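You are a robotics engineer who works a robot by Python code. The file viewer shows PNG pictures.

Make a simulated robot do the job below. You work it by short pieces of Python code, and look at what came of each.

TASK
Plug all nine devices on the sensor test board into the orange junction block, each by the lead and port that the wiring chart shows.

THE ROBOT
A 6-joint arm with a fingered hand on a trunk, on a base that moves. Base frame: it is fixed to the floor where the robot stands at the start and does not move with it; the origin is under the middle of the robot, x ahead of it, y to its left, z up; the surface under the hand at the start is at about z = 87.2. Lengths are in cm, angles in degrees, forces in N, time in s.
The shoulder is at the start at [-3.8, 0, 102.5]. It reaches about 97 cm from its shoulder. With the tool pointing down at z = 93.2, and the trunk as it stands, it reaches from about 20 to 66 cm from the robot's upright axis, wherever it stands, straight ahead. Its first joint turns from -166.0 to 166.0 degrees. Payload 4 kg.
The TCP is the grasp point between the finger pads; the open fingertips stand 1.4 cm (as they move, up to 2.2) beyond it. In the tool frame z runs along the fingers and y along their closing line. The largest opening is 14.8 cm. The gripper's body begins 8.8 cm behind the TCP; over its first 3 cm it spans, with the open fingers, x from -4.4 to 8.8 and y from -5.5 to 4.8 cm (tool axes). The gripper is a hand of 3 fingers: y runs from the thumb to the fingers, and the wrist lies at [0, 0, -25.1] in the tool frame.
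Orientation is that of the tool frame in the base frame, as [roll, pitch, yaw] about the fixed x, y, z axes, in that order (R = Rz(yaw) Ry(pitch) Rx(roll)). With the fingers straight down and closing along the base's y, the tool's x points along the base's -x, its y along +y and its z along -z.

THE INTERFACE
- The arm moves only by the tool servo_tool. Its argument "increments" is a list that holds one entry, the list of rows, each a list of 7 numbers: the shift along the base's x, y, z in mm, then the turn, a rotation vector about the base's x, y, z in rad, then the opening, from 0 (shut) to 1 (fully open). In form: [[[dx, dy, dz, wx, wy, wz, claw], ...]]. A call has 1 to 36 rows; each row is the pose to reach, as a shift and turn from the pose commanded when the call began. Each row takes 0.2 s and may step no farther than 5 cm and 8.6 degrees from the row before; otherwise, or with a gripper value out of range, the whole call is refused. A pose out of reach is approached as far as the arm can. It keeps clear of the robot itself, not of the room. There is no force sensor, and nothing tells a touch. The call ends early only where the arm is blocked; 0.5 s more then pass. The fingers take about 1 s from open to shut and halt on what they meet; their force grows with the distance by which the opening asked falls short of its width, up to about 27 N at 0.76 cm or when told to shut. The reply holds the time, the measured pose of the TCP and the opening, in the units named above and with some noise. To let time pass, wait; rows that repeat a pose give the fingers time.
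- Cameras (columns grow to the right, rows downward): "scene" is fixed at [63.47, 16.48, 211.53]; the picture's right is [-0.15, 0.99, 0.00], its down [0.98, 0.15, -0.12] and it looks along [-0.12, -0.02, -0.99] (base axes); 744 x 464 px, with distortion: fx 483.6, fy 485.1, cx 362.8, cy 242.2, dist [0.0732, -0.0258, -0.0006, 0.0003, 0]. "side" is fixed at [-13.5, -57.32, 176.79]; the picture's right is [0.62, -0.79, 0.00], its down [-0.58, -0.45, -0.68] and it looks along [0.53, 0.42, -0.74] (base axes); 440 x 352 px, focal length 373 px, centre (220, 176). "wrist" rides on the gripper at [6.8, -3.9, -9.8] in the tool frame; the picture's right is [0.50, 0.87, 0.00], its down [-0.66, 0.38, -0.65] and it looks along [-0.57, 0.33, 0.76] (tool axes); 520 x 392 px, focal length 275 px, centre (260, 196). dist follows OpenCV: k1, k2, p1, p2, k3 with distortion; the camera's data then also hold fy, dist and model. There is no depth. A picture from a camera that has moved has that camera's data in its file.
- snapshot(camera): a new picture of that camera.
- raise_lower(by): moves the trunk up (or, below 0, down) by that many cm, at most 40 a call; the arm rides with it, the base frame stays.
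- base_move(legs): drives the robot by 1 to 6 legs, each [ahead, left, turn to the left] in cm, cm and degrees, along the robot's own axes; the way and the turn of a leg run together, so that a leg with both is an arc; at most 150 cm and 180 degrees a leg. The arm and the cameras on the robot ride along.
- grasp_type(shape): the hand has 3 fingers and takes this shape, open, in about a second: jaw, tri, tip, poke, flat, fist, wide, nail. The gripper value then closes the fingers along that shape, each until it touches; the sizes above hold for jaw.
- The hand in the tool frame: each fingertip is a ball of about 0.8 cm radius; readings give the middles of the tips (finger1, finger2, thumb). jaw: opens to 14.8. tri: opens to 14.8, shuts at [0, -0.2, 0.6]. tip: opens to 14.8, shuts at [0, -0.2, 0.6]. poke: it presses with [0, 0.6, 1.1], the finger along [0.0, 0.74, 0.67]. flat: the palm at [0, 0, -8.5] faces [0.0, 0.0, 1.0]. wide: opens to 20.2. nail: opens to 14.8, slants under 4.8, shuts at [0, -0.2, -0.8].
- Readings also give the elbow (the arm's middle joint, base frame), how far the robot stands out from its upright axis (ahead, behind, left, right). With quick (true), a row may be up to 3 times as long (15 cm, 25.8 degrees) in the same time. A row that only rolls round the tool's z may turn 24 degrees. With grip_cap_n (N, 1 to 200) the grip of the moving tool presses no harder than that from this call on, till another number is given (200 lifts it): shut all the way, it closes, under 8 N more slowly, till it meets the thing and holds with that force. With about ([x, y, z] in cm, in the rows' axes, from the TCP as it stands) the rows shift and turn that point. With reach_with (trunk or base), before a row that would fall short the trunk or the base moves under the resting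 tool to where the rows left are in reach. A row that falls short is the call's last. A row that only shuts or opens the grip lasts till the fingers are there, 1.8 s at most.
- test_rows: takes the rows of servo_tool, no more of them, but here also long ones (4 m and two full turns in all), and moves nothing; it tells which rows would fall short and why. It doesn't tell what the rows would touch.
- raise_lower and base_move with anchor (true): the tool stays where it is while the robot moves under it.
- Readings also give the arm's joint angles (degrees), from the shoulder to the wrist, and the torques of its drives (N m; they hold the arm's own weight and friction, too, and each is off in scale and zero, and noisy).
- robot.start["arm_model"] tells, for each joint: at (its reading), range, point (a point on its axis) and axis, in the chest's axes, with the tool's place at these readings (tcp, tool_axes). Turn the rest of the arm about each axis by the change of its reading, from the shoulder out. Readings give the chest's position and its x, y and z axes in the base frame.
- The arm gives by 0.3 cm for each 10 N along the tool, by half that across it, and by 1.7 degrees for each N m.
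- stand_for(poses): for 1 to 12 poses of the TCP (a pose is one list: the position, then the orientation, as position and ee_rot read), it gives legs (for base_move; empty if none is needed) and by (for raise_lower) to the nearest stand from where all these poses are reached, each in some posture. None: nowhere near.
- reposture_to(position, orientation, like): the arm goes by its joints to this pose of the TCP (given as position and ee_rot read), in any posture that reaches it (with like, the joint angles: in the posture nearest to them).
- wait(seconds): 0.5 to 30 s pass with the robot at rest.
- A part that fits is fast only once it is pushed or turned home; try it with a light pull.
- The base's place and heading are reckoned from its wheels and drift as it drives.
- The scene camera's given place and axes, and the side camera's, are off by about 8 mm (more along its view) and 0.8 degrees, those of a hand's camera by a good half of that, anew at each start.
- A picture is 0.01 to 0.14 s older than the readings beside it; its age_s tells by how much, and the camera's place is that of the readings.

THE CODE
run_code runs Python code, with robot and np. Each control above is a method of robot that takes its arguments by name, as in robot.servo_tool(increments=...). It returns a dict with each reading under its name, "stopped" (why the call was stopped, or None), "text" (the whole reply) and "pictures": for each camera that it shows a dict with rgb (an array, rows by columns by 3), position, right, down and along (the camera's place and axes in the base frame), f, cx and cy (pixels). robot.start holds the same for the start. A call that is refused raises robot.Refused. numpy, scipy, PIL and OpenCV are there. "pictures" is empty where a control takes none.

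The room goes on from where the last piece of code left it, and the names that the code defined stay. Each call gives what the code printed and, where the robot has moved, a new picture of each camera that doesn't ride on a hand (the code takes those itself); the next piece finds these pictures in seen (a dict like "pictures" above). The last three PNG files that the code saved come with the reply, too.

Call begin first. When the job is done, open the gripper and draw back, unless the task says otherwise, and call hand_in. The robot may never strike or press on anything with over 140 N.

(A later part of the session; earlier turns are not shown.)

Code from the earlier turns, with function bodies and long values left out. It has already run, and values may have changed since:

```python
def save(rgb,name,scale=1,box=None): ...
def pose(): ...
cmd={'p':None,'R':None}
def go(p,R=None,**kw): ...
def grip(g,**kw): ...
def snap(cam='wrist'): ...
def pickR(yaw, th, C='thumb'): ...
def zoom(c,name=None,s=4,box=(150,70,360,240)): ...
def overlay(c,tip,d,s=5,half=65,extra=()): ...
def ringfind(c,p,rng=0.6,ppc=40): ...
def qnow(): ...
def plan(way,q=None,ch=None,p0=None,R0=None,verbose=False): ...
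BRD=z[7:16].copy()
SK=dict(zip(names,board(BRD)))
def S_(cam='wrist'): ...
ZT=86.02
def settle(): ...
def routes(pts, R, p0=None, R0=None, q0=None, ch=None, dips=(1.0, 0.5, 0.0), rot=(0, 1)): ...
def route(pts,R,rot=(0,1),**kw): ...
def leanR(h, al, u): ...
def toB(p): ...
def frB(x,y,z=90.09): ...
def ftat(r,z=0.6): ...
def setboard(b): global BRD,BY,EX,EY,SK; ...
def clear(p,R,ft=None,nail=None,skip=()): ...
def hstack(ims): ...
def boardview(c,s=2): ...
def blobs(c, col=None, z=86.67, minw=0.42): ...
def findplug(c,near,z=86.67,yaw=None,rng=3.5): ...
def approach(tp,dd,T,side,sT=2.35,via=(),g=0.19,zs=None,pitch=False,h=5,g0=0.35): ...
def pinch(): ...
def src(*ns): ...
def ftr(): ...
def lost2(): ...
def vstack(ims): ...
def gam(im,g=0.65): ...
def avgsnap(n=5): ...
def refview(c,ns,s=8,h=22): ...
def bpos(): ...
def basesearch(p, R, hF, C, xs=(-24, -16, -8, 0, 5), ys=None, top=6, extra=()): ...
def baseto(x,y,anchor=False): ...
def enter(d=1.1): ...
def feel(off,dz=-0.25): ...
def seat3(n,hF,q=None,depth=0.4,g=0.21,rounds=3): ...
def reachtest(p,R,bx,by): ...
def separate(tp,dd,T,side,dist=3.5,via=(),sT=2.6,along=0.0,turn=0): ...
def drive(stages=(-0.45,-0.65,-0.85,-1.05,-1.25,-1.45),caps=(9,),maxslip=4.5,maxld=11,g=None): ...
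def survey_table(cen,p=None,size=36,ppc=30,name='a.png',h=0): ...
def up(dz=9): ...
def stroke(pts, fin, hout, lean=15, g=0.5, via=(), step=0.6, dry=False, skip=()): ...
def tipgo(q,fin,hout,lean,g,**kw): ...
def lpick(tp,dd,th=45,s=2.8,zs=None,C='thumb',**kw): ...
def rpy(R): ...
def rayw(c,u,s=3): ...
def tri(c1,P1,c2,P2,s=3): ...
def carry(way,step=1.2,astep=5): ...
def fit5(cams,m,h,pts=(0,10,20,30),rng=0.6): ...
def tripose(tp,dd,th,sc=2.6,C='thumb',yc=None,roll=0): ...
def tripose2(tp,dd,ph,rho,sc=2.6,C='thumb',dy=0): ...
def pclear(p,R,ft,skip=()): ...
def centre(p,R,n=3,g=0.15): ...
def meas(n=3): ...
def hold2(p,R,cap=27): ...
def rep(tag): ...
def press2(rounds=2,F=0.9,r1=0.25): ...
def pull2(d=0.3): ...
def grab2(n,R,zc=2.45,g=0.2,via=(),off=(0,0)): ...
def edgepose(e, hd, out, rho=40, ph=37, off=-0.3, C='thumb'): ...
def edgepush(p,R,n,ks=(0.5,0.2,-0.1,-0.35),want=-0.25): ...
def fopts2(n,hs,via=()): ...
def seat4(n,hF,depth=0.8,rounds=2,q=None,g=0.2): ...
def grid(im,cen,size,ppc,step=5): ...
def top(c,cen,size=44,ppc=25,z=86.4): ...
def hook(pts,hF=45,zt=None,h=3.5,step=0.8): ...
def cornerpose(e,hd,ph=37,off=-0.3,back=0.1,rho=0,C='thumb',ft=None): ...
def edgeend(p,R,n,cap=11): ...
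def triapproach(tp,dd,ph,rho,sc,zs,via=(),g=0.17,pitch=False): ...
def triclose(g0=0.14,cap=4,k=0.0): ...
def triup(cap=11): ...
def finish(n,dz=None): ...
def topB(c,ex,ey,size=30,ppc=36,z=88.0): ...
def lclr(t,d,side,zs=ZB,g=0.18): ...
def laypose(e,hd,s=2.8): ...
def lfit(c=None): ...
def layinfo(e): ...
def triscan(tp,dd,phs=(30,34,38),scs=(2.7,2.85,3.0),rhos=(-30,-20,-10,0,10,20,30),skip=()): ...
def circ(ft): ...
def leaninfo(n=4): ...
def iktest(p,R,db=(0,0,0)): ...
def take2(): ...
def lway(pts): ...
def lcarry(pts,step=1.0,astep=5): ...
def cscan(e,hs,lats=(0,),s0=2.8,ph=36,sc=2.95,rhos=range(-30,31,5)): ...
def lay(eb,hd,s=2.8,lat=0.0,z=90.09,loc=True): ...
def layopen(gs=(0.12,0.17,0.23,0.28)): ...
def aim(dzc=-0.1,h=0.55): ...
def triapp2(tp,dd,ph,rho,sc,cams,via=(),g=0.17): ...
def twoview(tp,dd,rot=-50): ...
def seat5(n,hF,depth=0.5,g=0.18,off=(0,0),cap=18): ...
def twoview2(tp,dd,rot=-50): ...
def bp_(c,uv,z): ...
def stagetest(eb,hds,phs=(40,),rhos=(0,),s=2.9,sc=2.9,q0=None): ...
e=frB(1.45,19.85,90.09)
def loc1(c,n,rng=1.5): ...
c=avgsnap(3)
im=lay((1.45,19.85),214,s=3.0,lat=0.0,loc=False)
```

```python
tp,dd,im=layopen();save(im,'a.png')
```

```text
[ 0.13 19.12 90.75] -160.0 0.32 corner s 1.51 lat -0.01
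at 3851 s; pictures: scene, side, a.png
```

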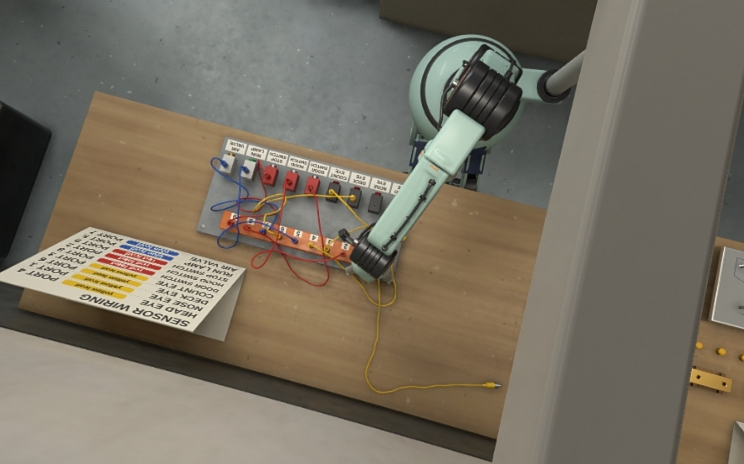

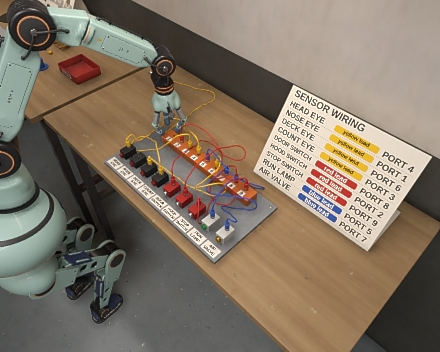

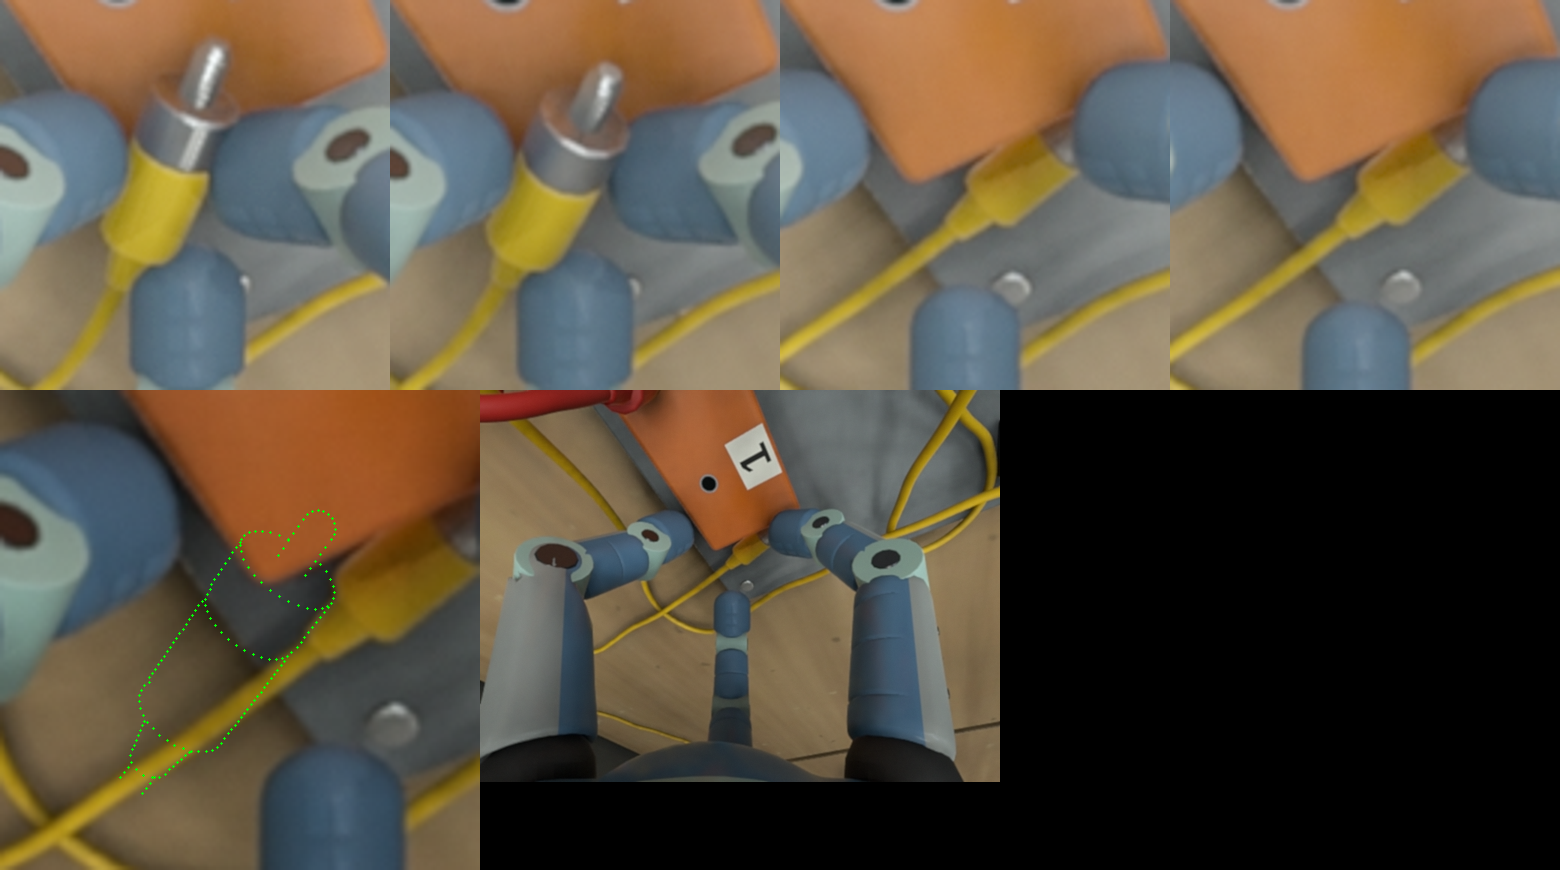

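```python
go(cmd['p']+[0,0,5],step=1.2);route([np.array([55,23,97.5])],pickR(200,0),g=0.6);settle();c=avgsnap(3)
print([(b[0].round(1)) for b in blobs(c,None,87.7)])
save(hstack([top(c,(55,19),size=20,ppc=40,z=87.7),gam(zoom(c,s=2,box=(0,0,520,392)))]),'a.png');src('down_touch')
```

```text
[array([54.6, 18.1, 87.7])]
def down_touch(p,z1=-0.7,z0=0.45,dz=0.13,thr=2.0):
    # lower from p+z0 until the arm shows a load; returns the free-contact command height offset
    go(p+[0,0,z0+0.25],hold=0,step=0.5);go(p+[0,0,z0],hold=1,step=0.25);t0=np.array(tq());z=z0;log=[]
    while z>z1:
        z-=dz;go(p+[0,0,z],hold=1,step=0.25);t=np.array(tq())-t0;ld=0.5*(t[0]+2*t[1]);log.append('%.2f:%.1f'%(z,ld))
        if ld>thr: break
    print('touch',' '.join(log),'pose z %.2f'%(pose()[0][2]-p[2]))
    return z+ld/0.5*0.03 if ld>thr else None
at 3857 s; pictures: scene, side, a.png
```

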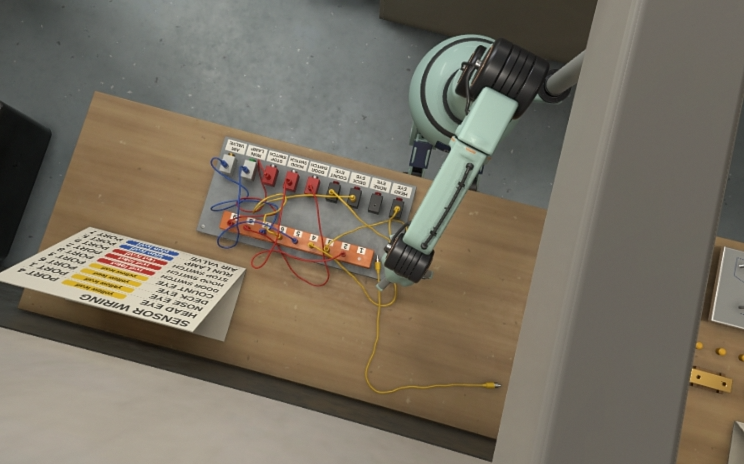

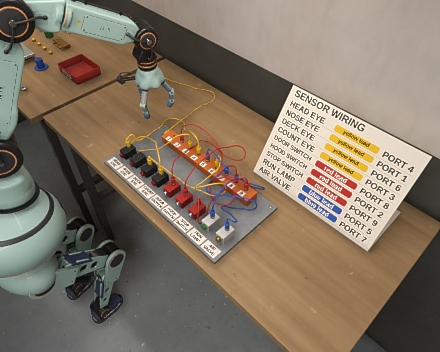

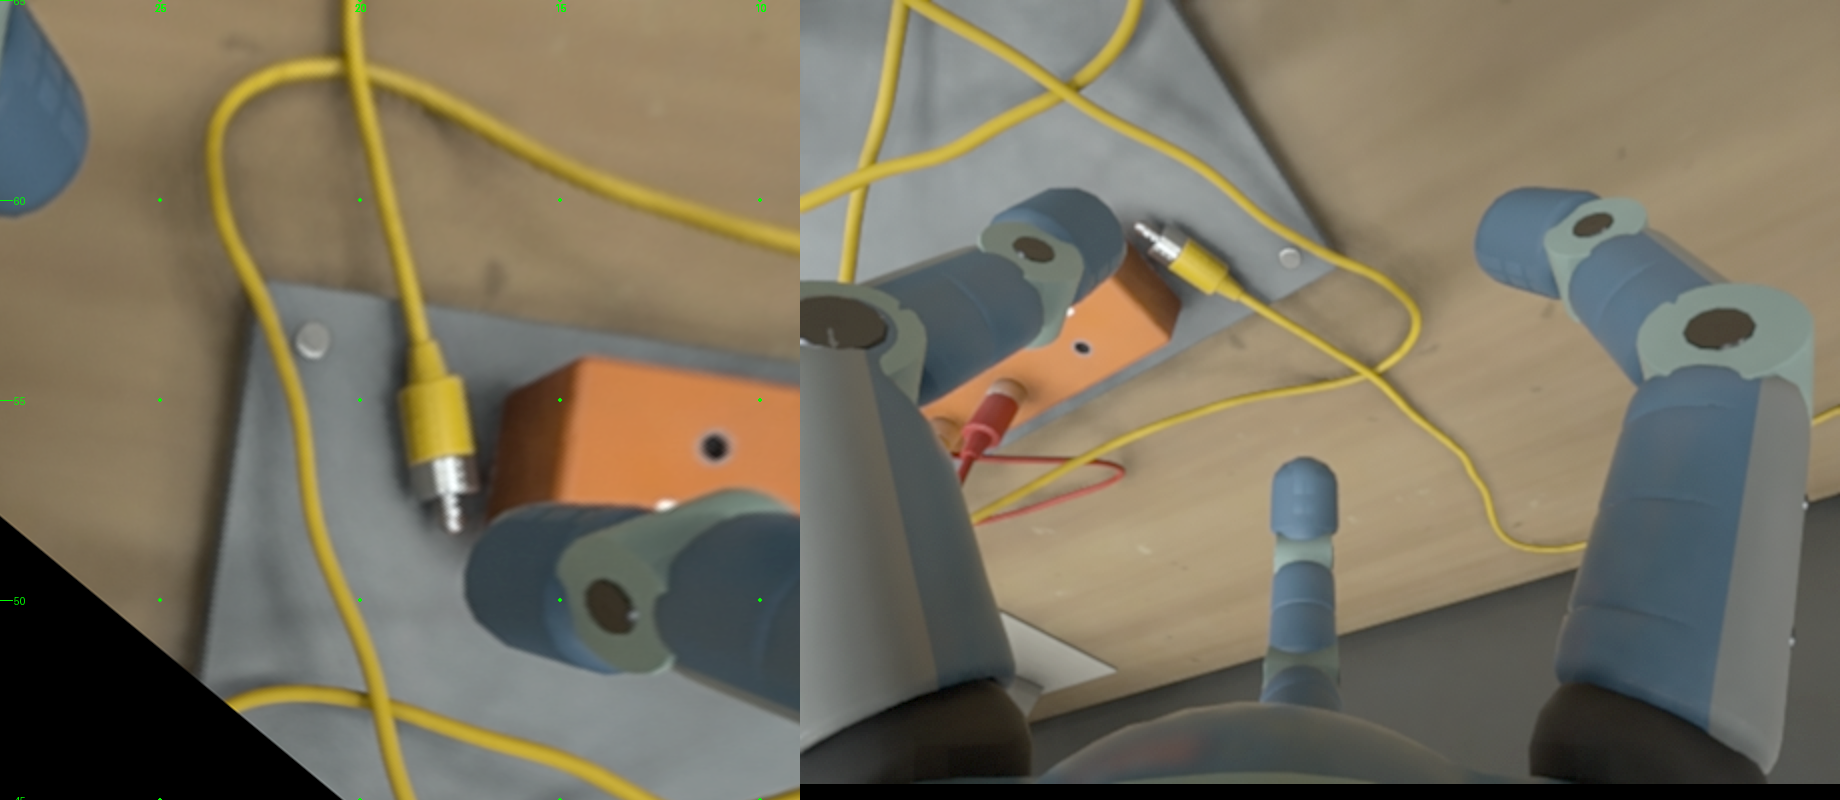

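```python
route([np.array([62,30,97.]),np.array([73,42,95.])],pickR(193,0),g=0.9);settle();c=avgsnap(3)
B=blobs(c,None,86.67);print([(b[0].round(1)) for b in B])
tp,dd=findplug(c,(81,48.5),yaw=90,rng=3)
save(hstack([top(c,(78,38),size=40,ppc=20,z=86.4),gam(zoom(c,s=2,box=(0,0,520,392)))]),'a.png')
```

```text
[array([80.9, 48.1, 86.7])]
plug [80.54 50.57 86.67] 97.4 0.4
at 3860 s; pictures: scene, side, a.png
```

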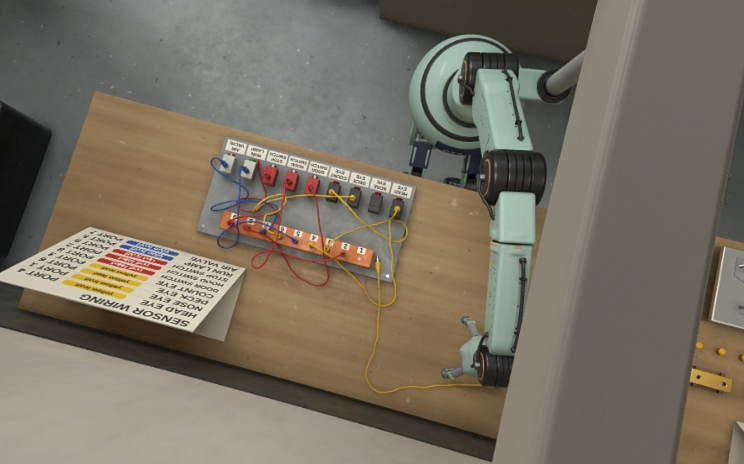

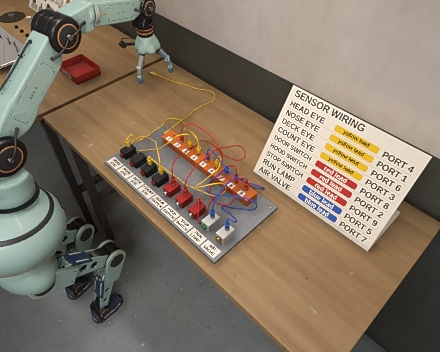

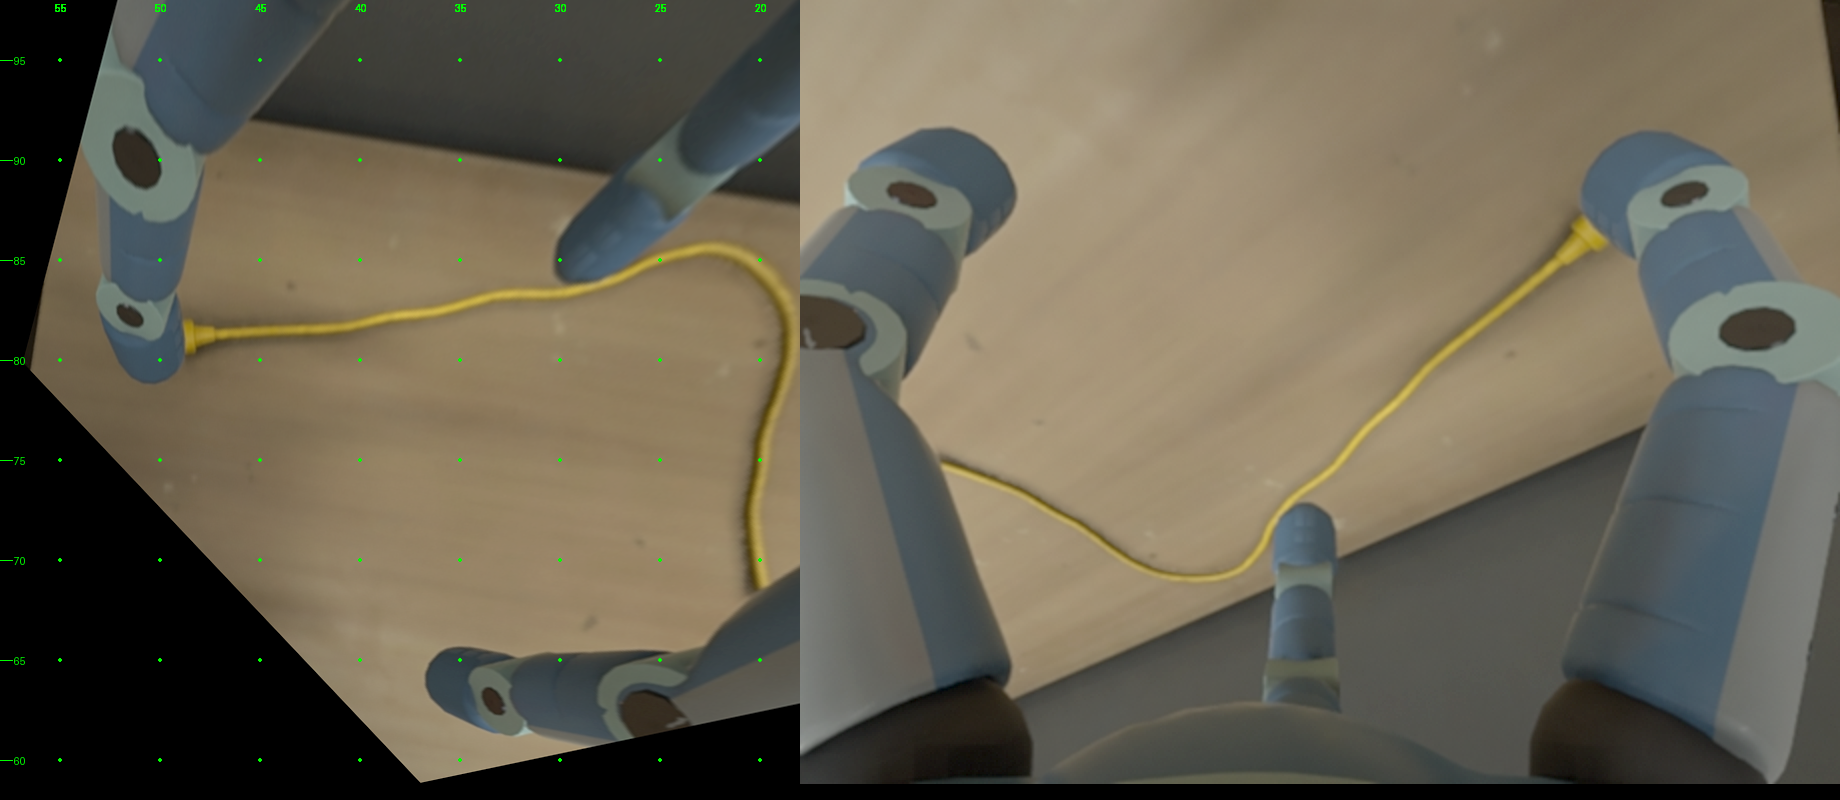

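```python
R=leanR(185,18,[0.87,-0.5])
zt=ZT+0.8+0.6*np.cos(np.radians(18))+0.14+0.2
q0=np.array([83.6,49.0,zt])
w,Q,d=routes([np.array([76,47,94.]),q0+[0,0,4],q0],R);print(Q[-1].round() if w else Q, clear(q0,R,ftat(0.95)))
route([np.array([76,47,94.]),q0+[0,0,4]],R,g=0.03,grip_cap_n=5);go(cmd['p'],hold=1);settle();c=avgsnap(3)
tp,dd=findplug(c,(81,49),yaw=95,rng=3)
save(hstack([overlay(c,tp,dd,s=4,half=60),gam(zoom(c,s=2,box=(0,0,520,392)))]),'a.png')
```

```text
[ -9.  47.  51.  -3.  53. -56.] (0.19, 'table', 0)
plug [80.7  51.87 86.67] 95.3 0.81
at 3863 s; pictures: scene, side, a.png
```

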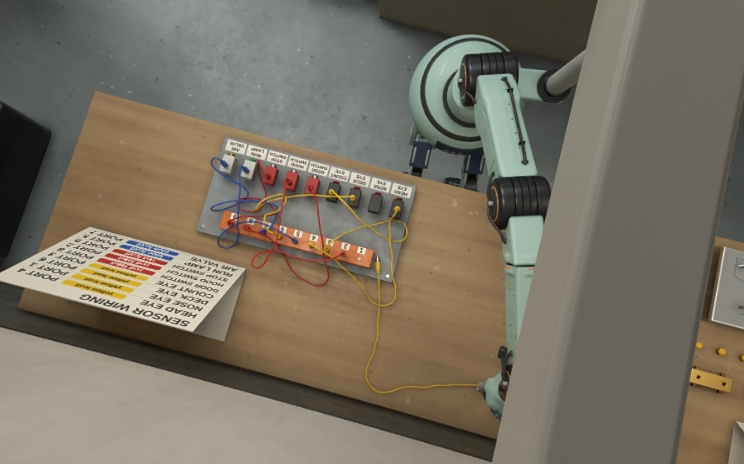

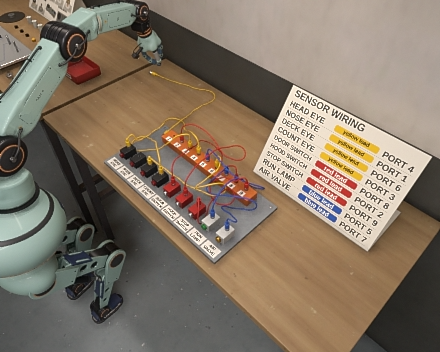

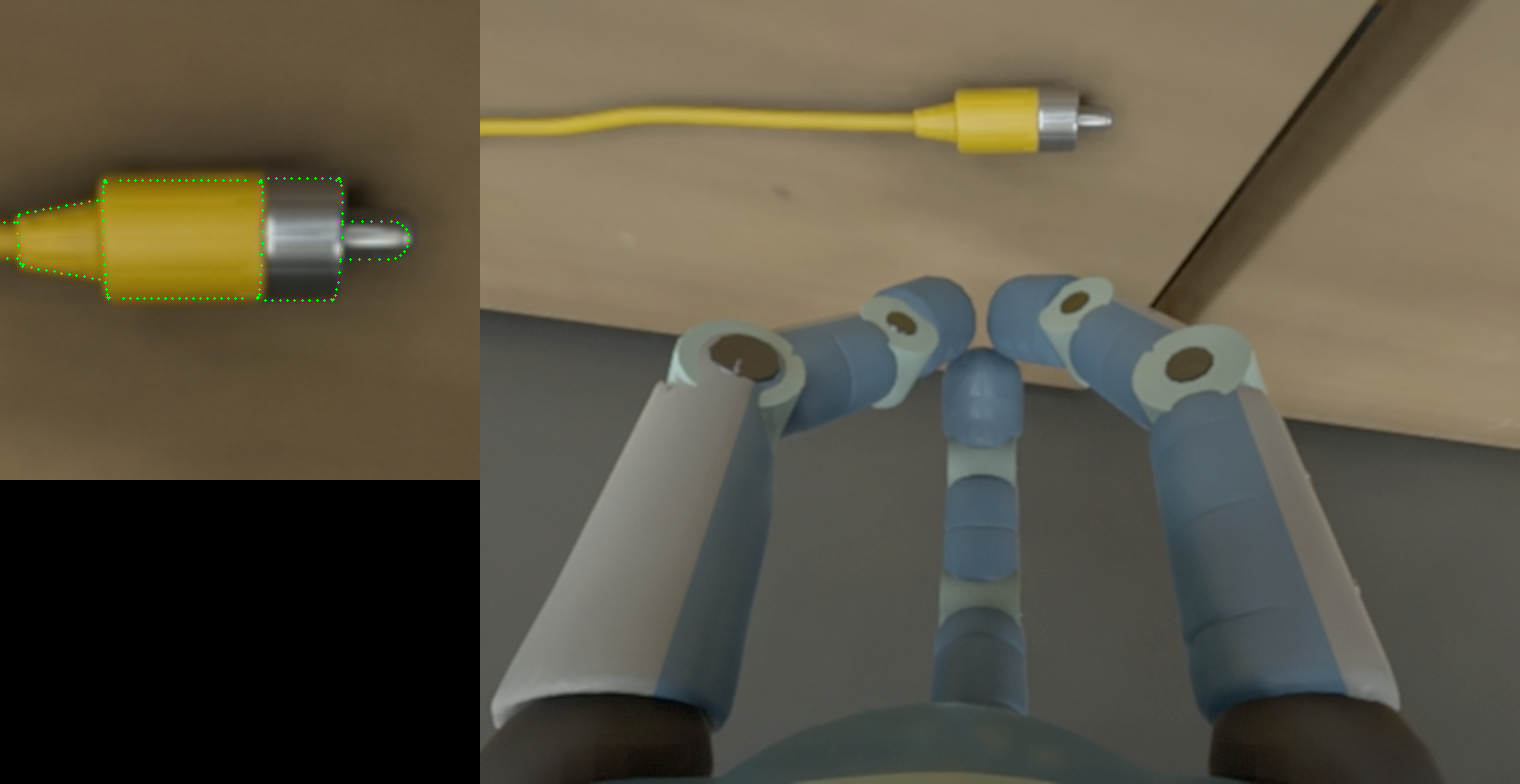

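```python
q0=np.array([83.6,49.45,zt]);go(q0+[0,0,0.6],R,step=0.8,hold=1);go(q0+[0,0,-0.03],R,step=0.3,hold=1);print(pose()[0]-cmd['p']);ims=[S_()['rgb']]
go([80,49.0,zt-0.03],R,step=0.5,hold=1);ims.append(S_()['rgb'])
go([76.3,48.2,zt-0.03],R,step=0.5,hold=1);ims.append(S_()['rgb'])
go(cmd['p']+[0.7,0,0.2],step=0.4);go(cmd['p']+[0,0,4],step=1,hold=1);c=avgsnap(3)
print([(b[0].round(1)) for b in blobs(c,None,86.67)])
save(vstack([hstack(ims),c['rgb']]),'a.png')
```

```text
[ 0.24 -0.04  0.05]
[array([74.7, 47.8, 86.7])]
at 3872 s; pictures: scene, side, a.png
```

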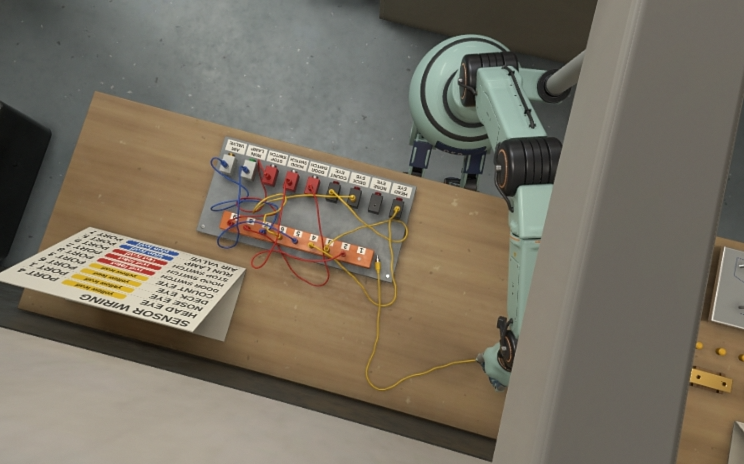

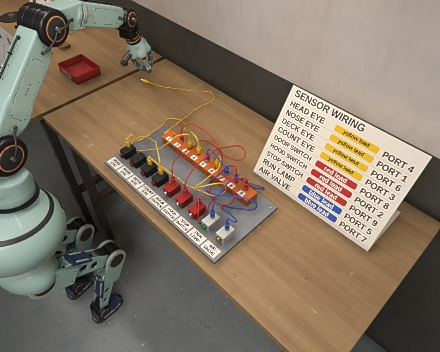

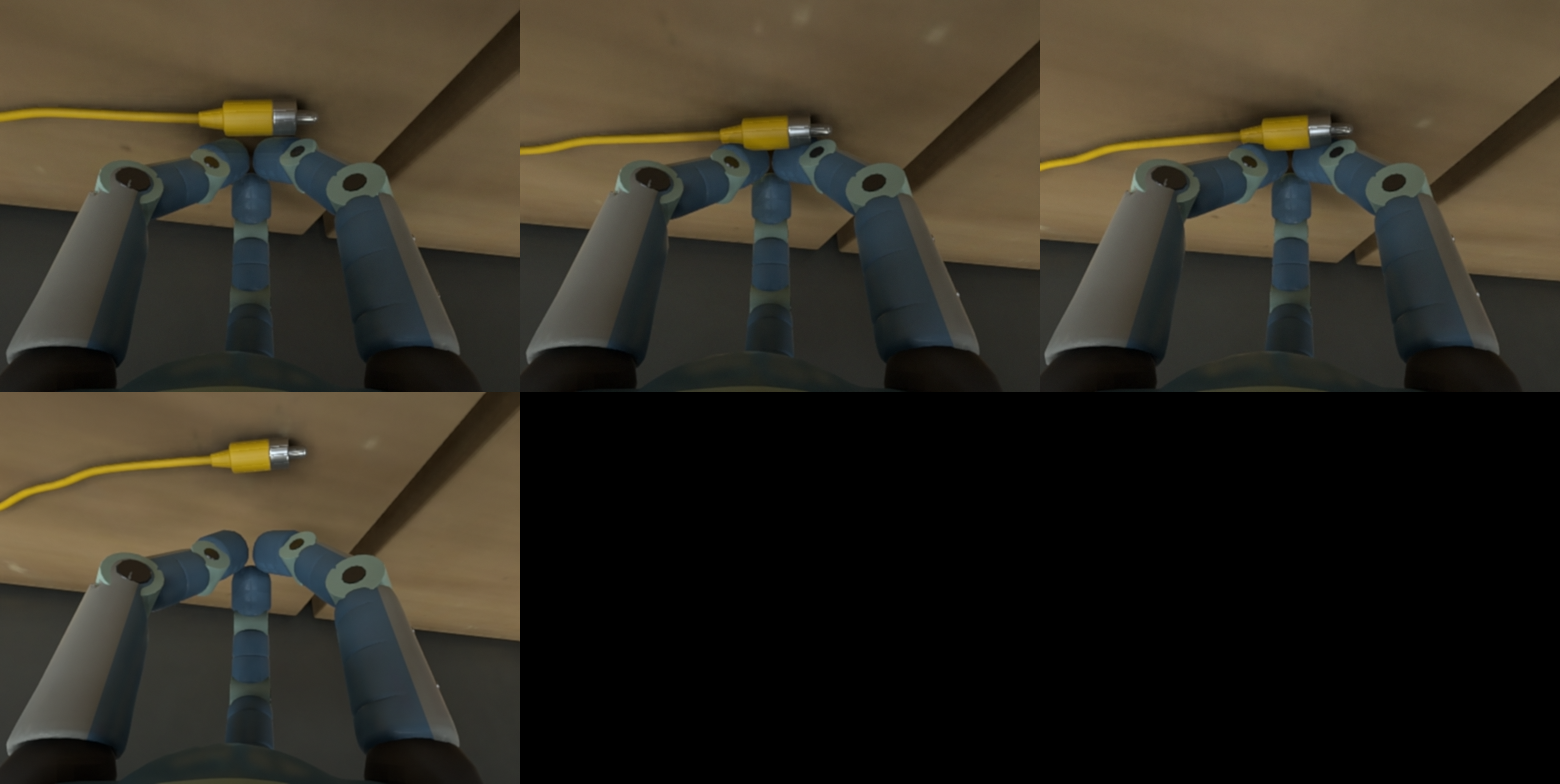

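```python
tp,dd=findplug(c,(74.7,47.8),yaw=100,rng=2)
im=approach(tp,dd,'thumb',+1,sT=2.35,g=0.19,g0=0.35,h=4)
i2=take2()
save(hstack([im,i2]),'a.png');print(qnow().round())
```

```text
plug [74.24 50.73 86.67] 99.7 0.8
4cm [74.08 50.88 86.67] 101.3 -0.0 0.78
2.0 [74.04 50.81 86.67] 101.3 -0.0 0.74 off [-0.03 -0.07  0.  ] (28.23, 'board', 19)
0.4 [74.14 50.9  86.67] 100.5 -0.0 0.72 off [0.06 0.09 0.  ] (28.4, 'board', 19)
press 0.43 0.54 cap2 [ 1.31  0.82 -1.47  1.01  0.01 -1.7 ] cap [ 1.16  0.74 -1.36  0.92 -0.01 -1.61]
hfit tip [ 2.29 -0.77  1.18] dir [ 0.99 -0.13  0.02] phi 89.1 score 0.71 dist [1.49 1.22 1.43] s [1.32 3.94 2.11]
U-T offset 0.79 (T 2.11 U 1.32 L 3.94) pinch s 1.72 off 0.61 gap 2.77
hfit tip [ 2.21 -0.81  1.33] dir [ 0.99 -0.15  0.03] phi 88.1 score 0.71 dist [1.58 1.22 1.46] s [1.29 3.9  2.03]
(np.float64(1.6590437100200246), np.float64(0.725965006647787), np.float64(2.766983917553552))
[-10.  45.  51.  -2.  74.   8.]
at 3886 s; pictures: scene, side, a.png
```

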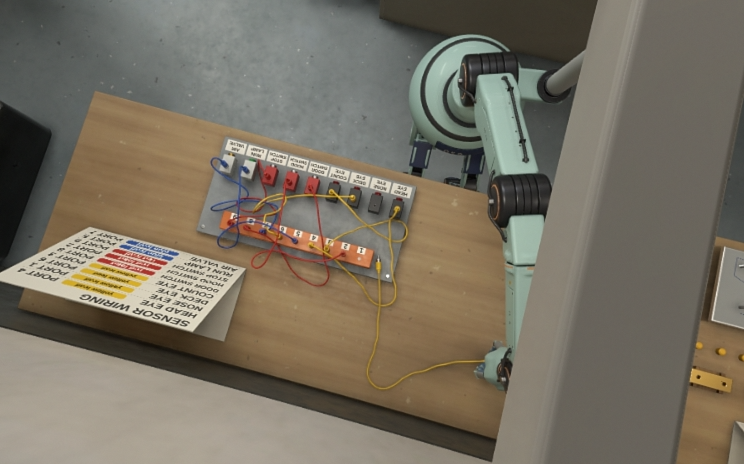

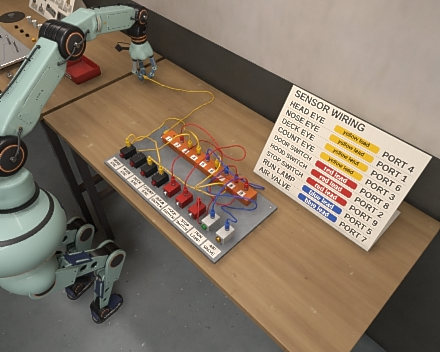

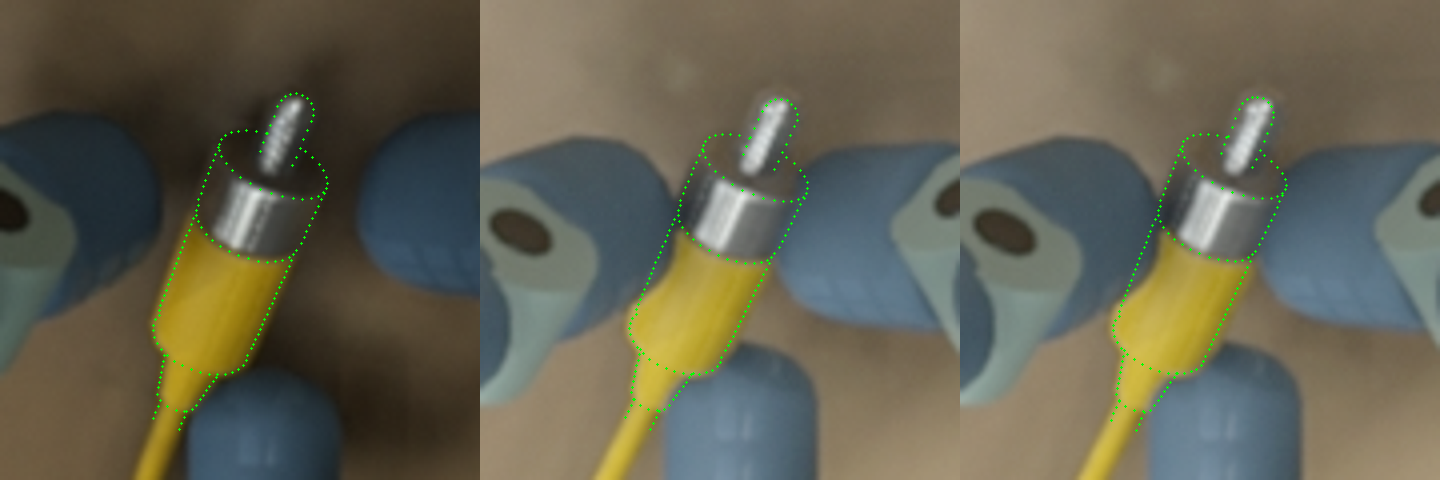

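```python
im=lcarry([(68,49,87.9,118),(60,49,87.9,138),(53,47,87.9,155)])
cs=snap('scene');save(hstack([im,top(cs,(66,32),size=48,ppc=16,z=86.5)]),'a.png');print(ftr(),pinch())
```

```text
None [-13.  12. 112.  -3.  46. -43.] [(26.06, 'board'), (23.6, 'board'), (19.93, 'board')]
hfit tip [ 2.34 -0.89  1.09] dir [ 0.99 -0.16 -0.  ] phi 90.0 score 0.71 dist [1.53 1.27 1.36] s [1.43 4.03 2.13]
hfit tip [ 2.4  -0.88  1.02] dir [ 0.99 -0.15 -0.01] phi 90.8 score 0.70 dist [1.5  1.29 1.36] s [1.47 4.08 2.19]
hfit tip [ 2.39 -0.91  1.05] dir [ 0.99 -0.17 -0.02] phi 91.1 score 0.66 dist [1.52 1.3  1.37] s [1.48 4.09 2.16]
[1.38 1.65 1.79] (np.float64(1.8220678560101855), np.float64(0.5434989400907108), np.float64(2.766983917553552))
at 3892 s; pictures: scene, side, a.png
```

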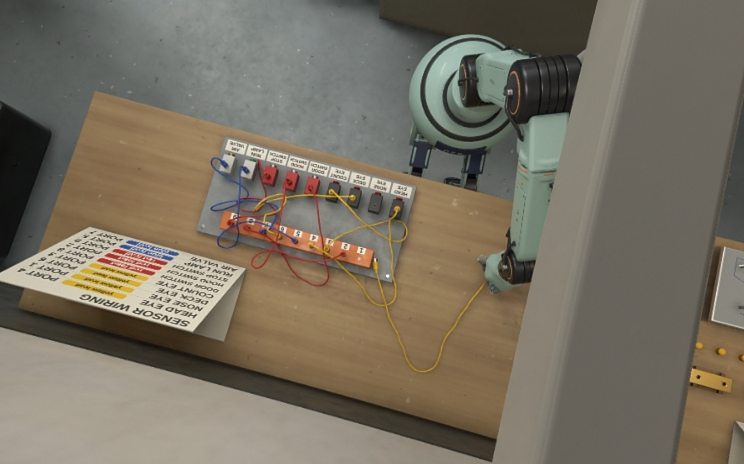

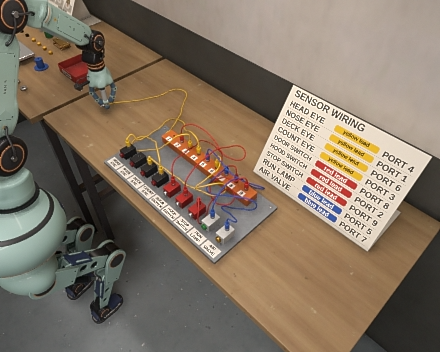

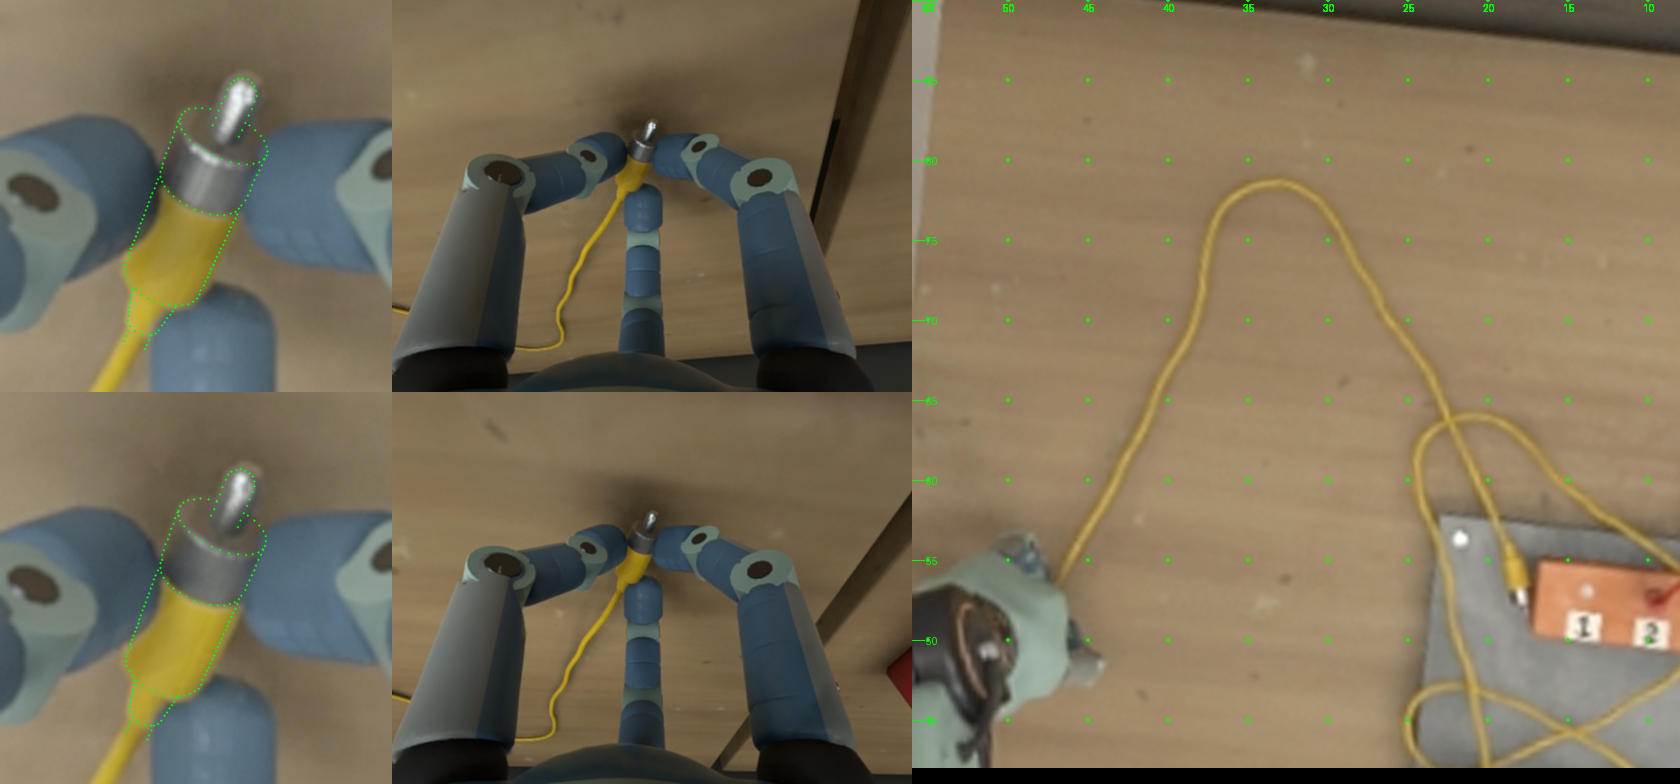

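```python
im=lcarry([(50.5,49,87.9,156)])
w=lway([(51.2,48.6,86.95,158)]);p,R=w[0];p[2]=ZT+1.42
go(p+[0,0,0.3],R,step=0.4,hold=1);go(p,R,step=0.2,hold=2);print(pose()[0]-cmd['p'])
for g in (0.14,0.2,0.27): grip(g)
go(cmd['p']+[0,0,4],step=1,hold=1);c=S_()
print([(b[0].round(1)) for b in blobs(c,None,86.67)])
route([np.array([53,40,97.]),np.array([54,24,96.5])],pickR(270,0),g=0.6);settle();c=avgsnap(3)
cs=snap('scene');save(hstack([gam(zoom(c,s=2,box=(0,0,520,392))),top(cs,(66,32),size=48,ppc=16,z=86.5)]),'a.png')
print([(b[0].round(1)) for b in blobs(c,None,87.7)])
```

```text
None [-16.  10. 116.  -4.  44. -38.] [(21.4, 'board')]
hfit tip [ 2.45 -0.98  0.88] dir [ 0.98 -0.18 -0.04] phi 92.5 score 0.68 dist [1.52 1.34 1.3 ] s [1.56 4.16 2.21]
[ 0.15  0.11 -0.08]
[array([51.6, 48.2, 86.7])]
[array([54.5, 17.5, 87.7]), array([61.8, 22.7, 87.7])]
at 3903 s; pictures: scene, side, a.png
```

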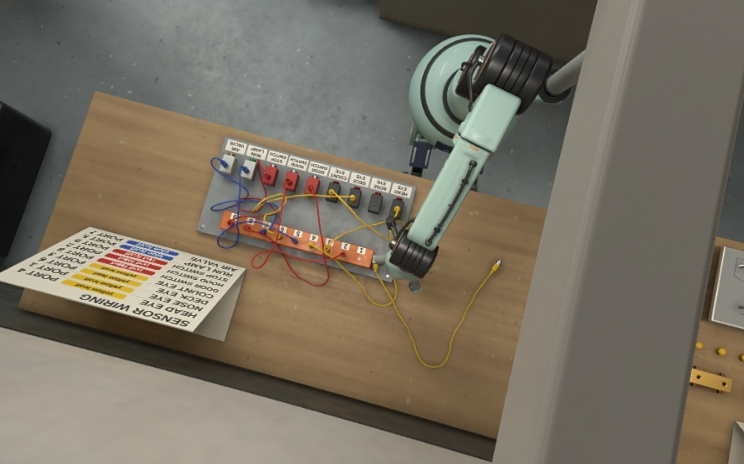

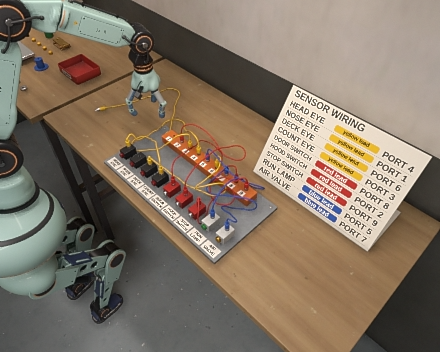

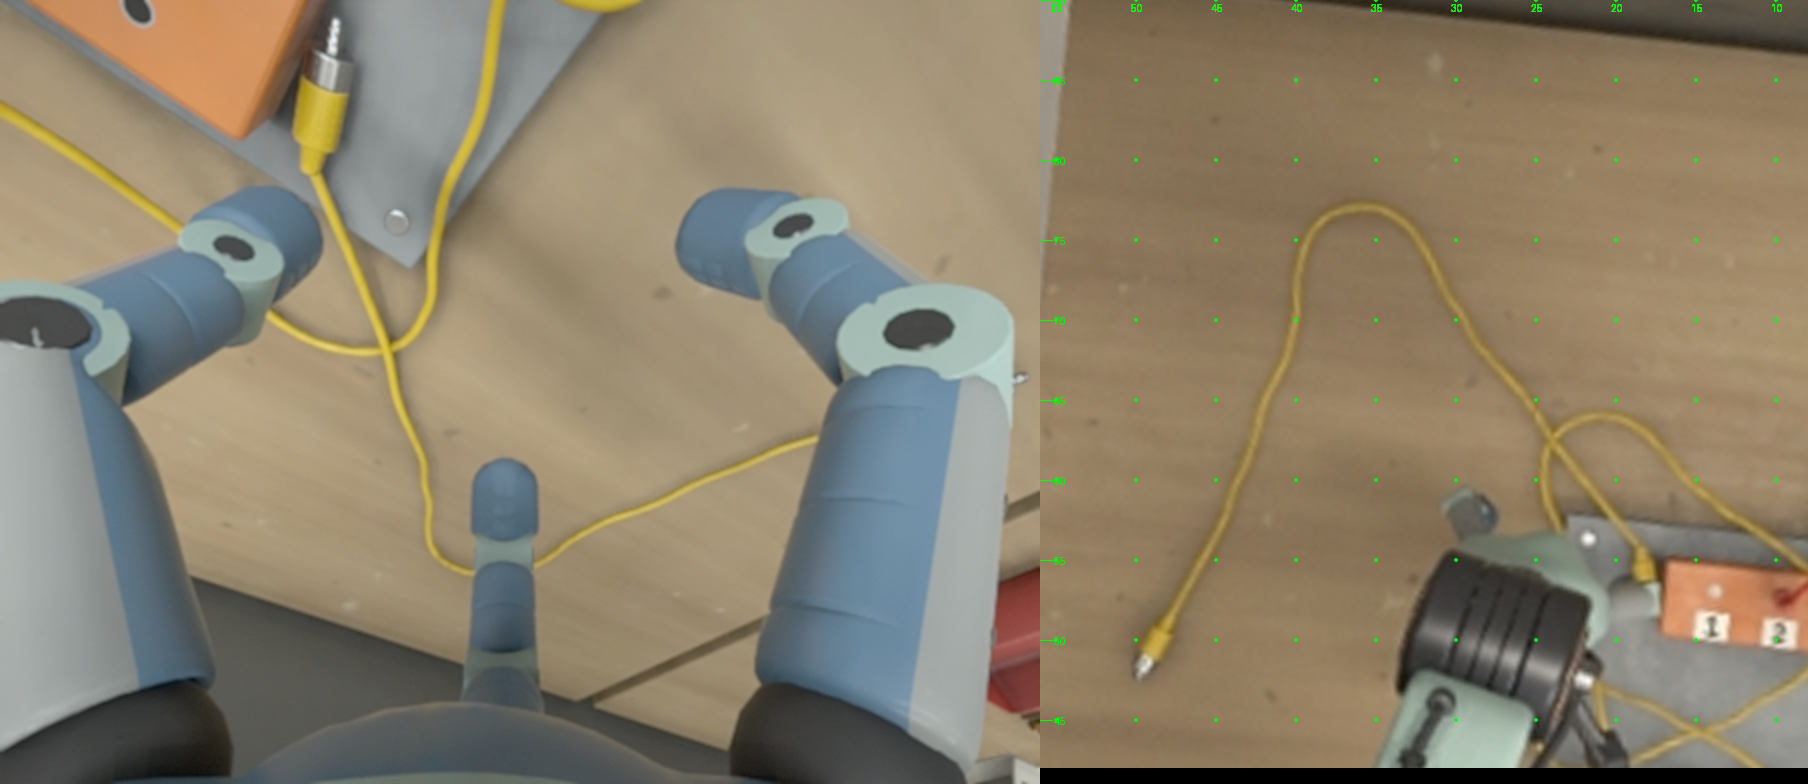

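```python
tp1,dd1=findplug(c,(54.5,17.5),z=87.7,yaw=195,rng=1.5);print(toB(tp1))
i1=top(c,(56,19),size=16,ppc=50,z=87.4)
route([np.array([70,33,96.])],pickR(215,0),g=0.9);settle();c=avgsnap(3)
save(hstack([i1,top(c,(73,33),size=26,ppc=30,z=86.25)]),'a.png')
```

```text
plug [51.49 17.15 87.7 ] -173.1 0.79
[-2.33 20.48 87.7 ]
at 3906 s; pictures: scene, side, a.png
```

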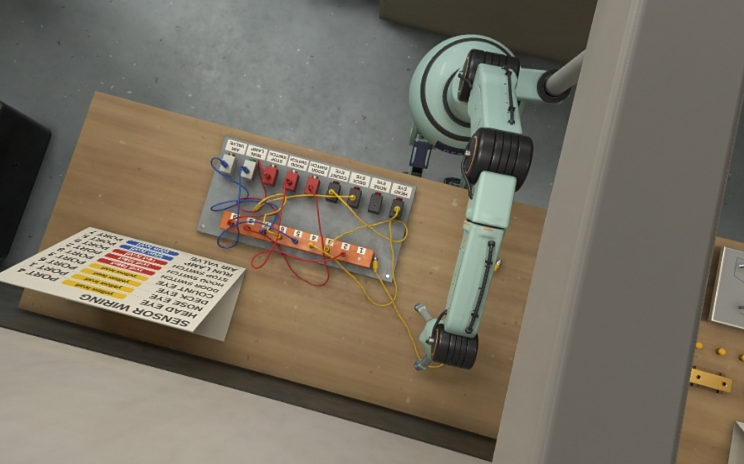

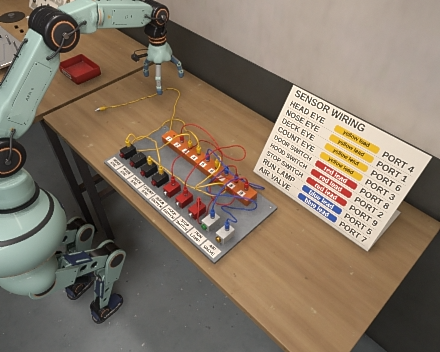

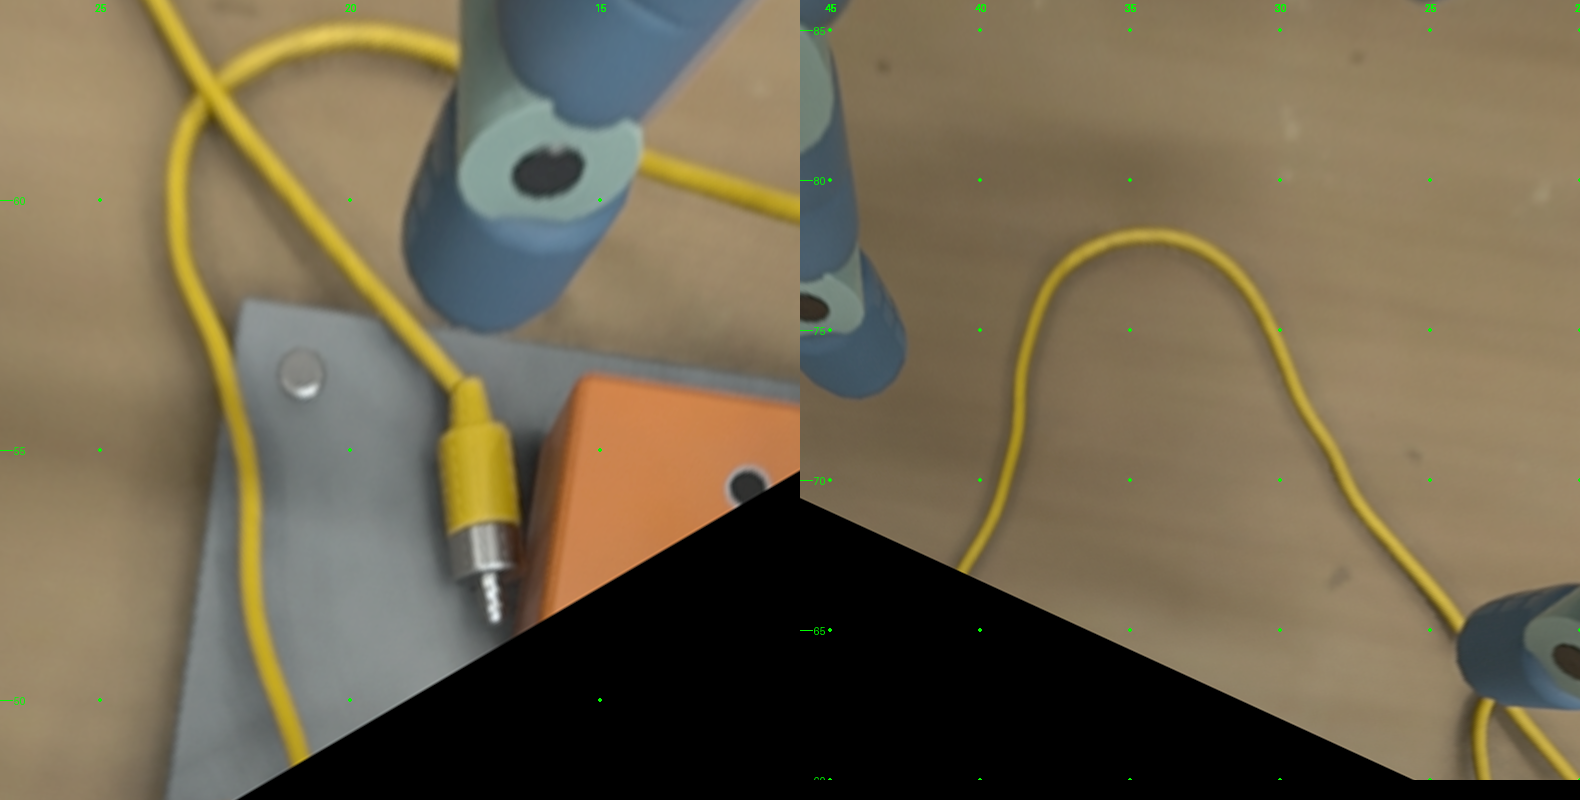

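```python
R=pickR(250,0)
b,Q=plan([(np.array([74.8,33.6,90.]),R),(np.array([74.8,33.6,87.4]),R),(np.array([79.3,35.5,87.4]),R),(np.array([78.6,35.2,91]),R)]);print(b,Q[:,2].min())
if not b:
    im=hook([(74.8,33.6),(77.2,34.6),(79.2,35.5)],hF=250,step=0.5,h=3)
    cs=snap('scene');save(vstack([im,top(cs,(62,28),size=40,ppc=20,z=87)]),'a.png')
```

```text
None 32.57639039082552
[(15.44, 'board'), (17.36, 'board'), (19.1, 'board')]
touch 0.12:-0.4 -0.01:1.1 -0.14:3.1 pose z 0.02
at 3919 s; pictures: scene, side, a.png
```

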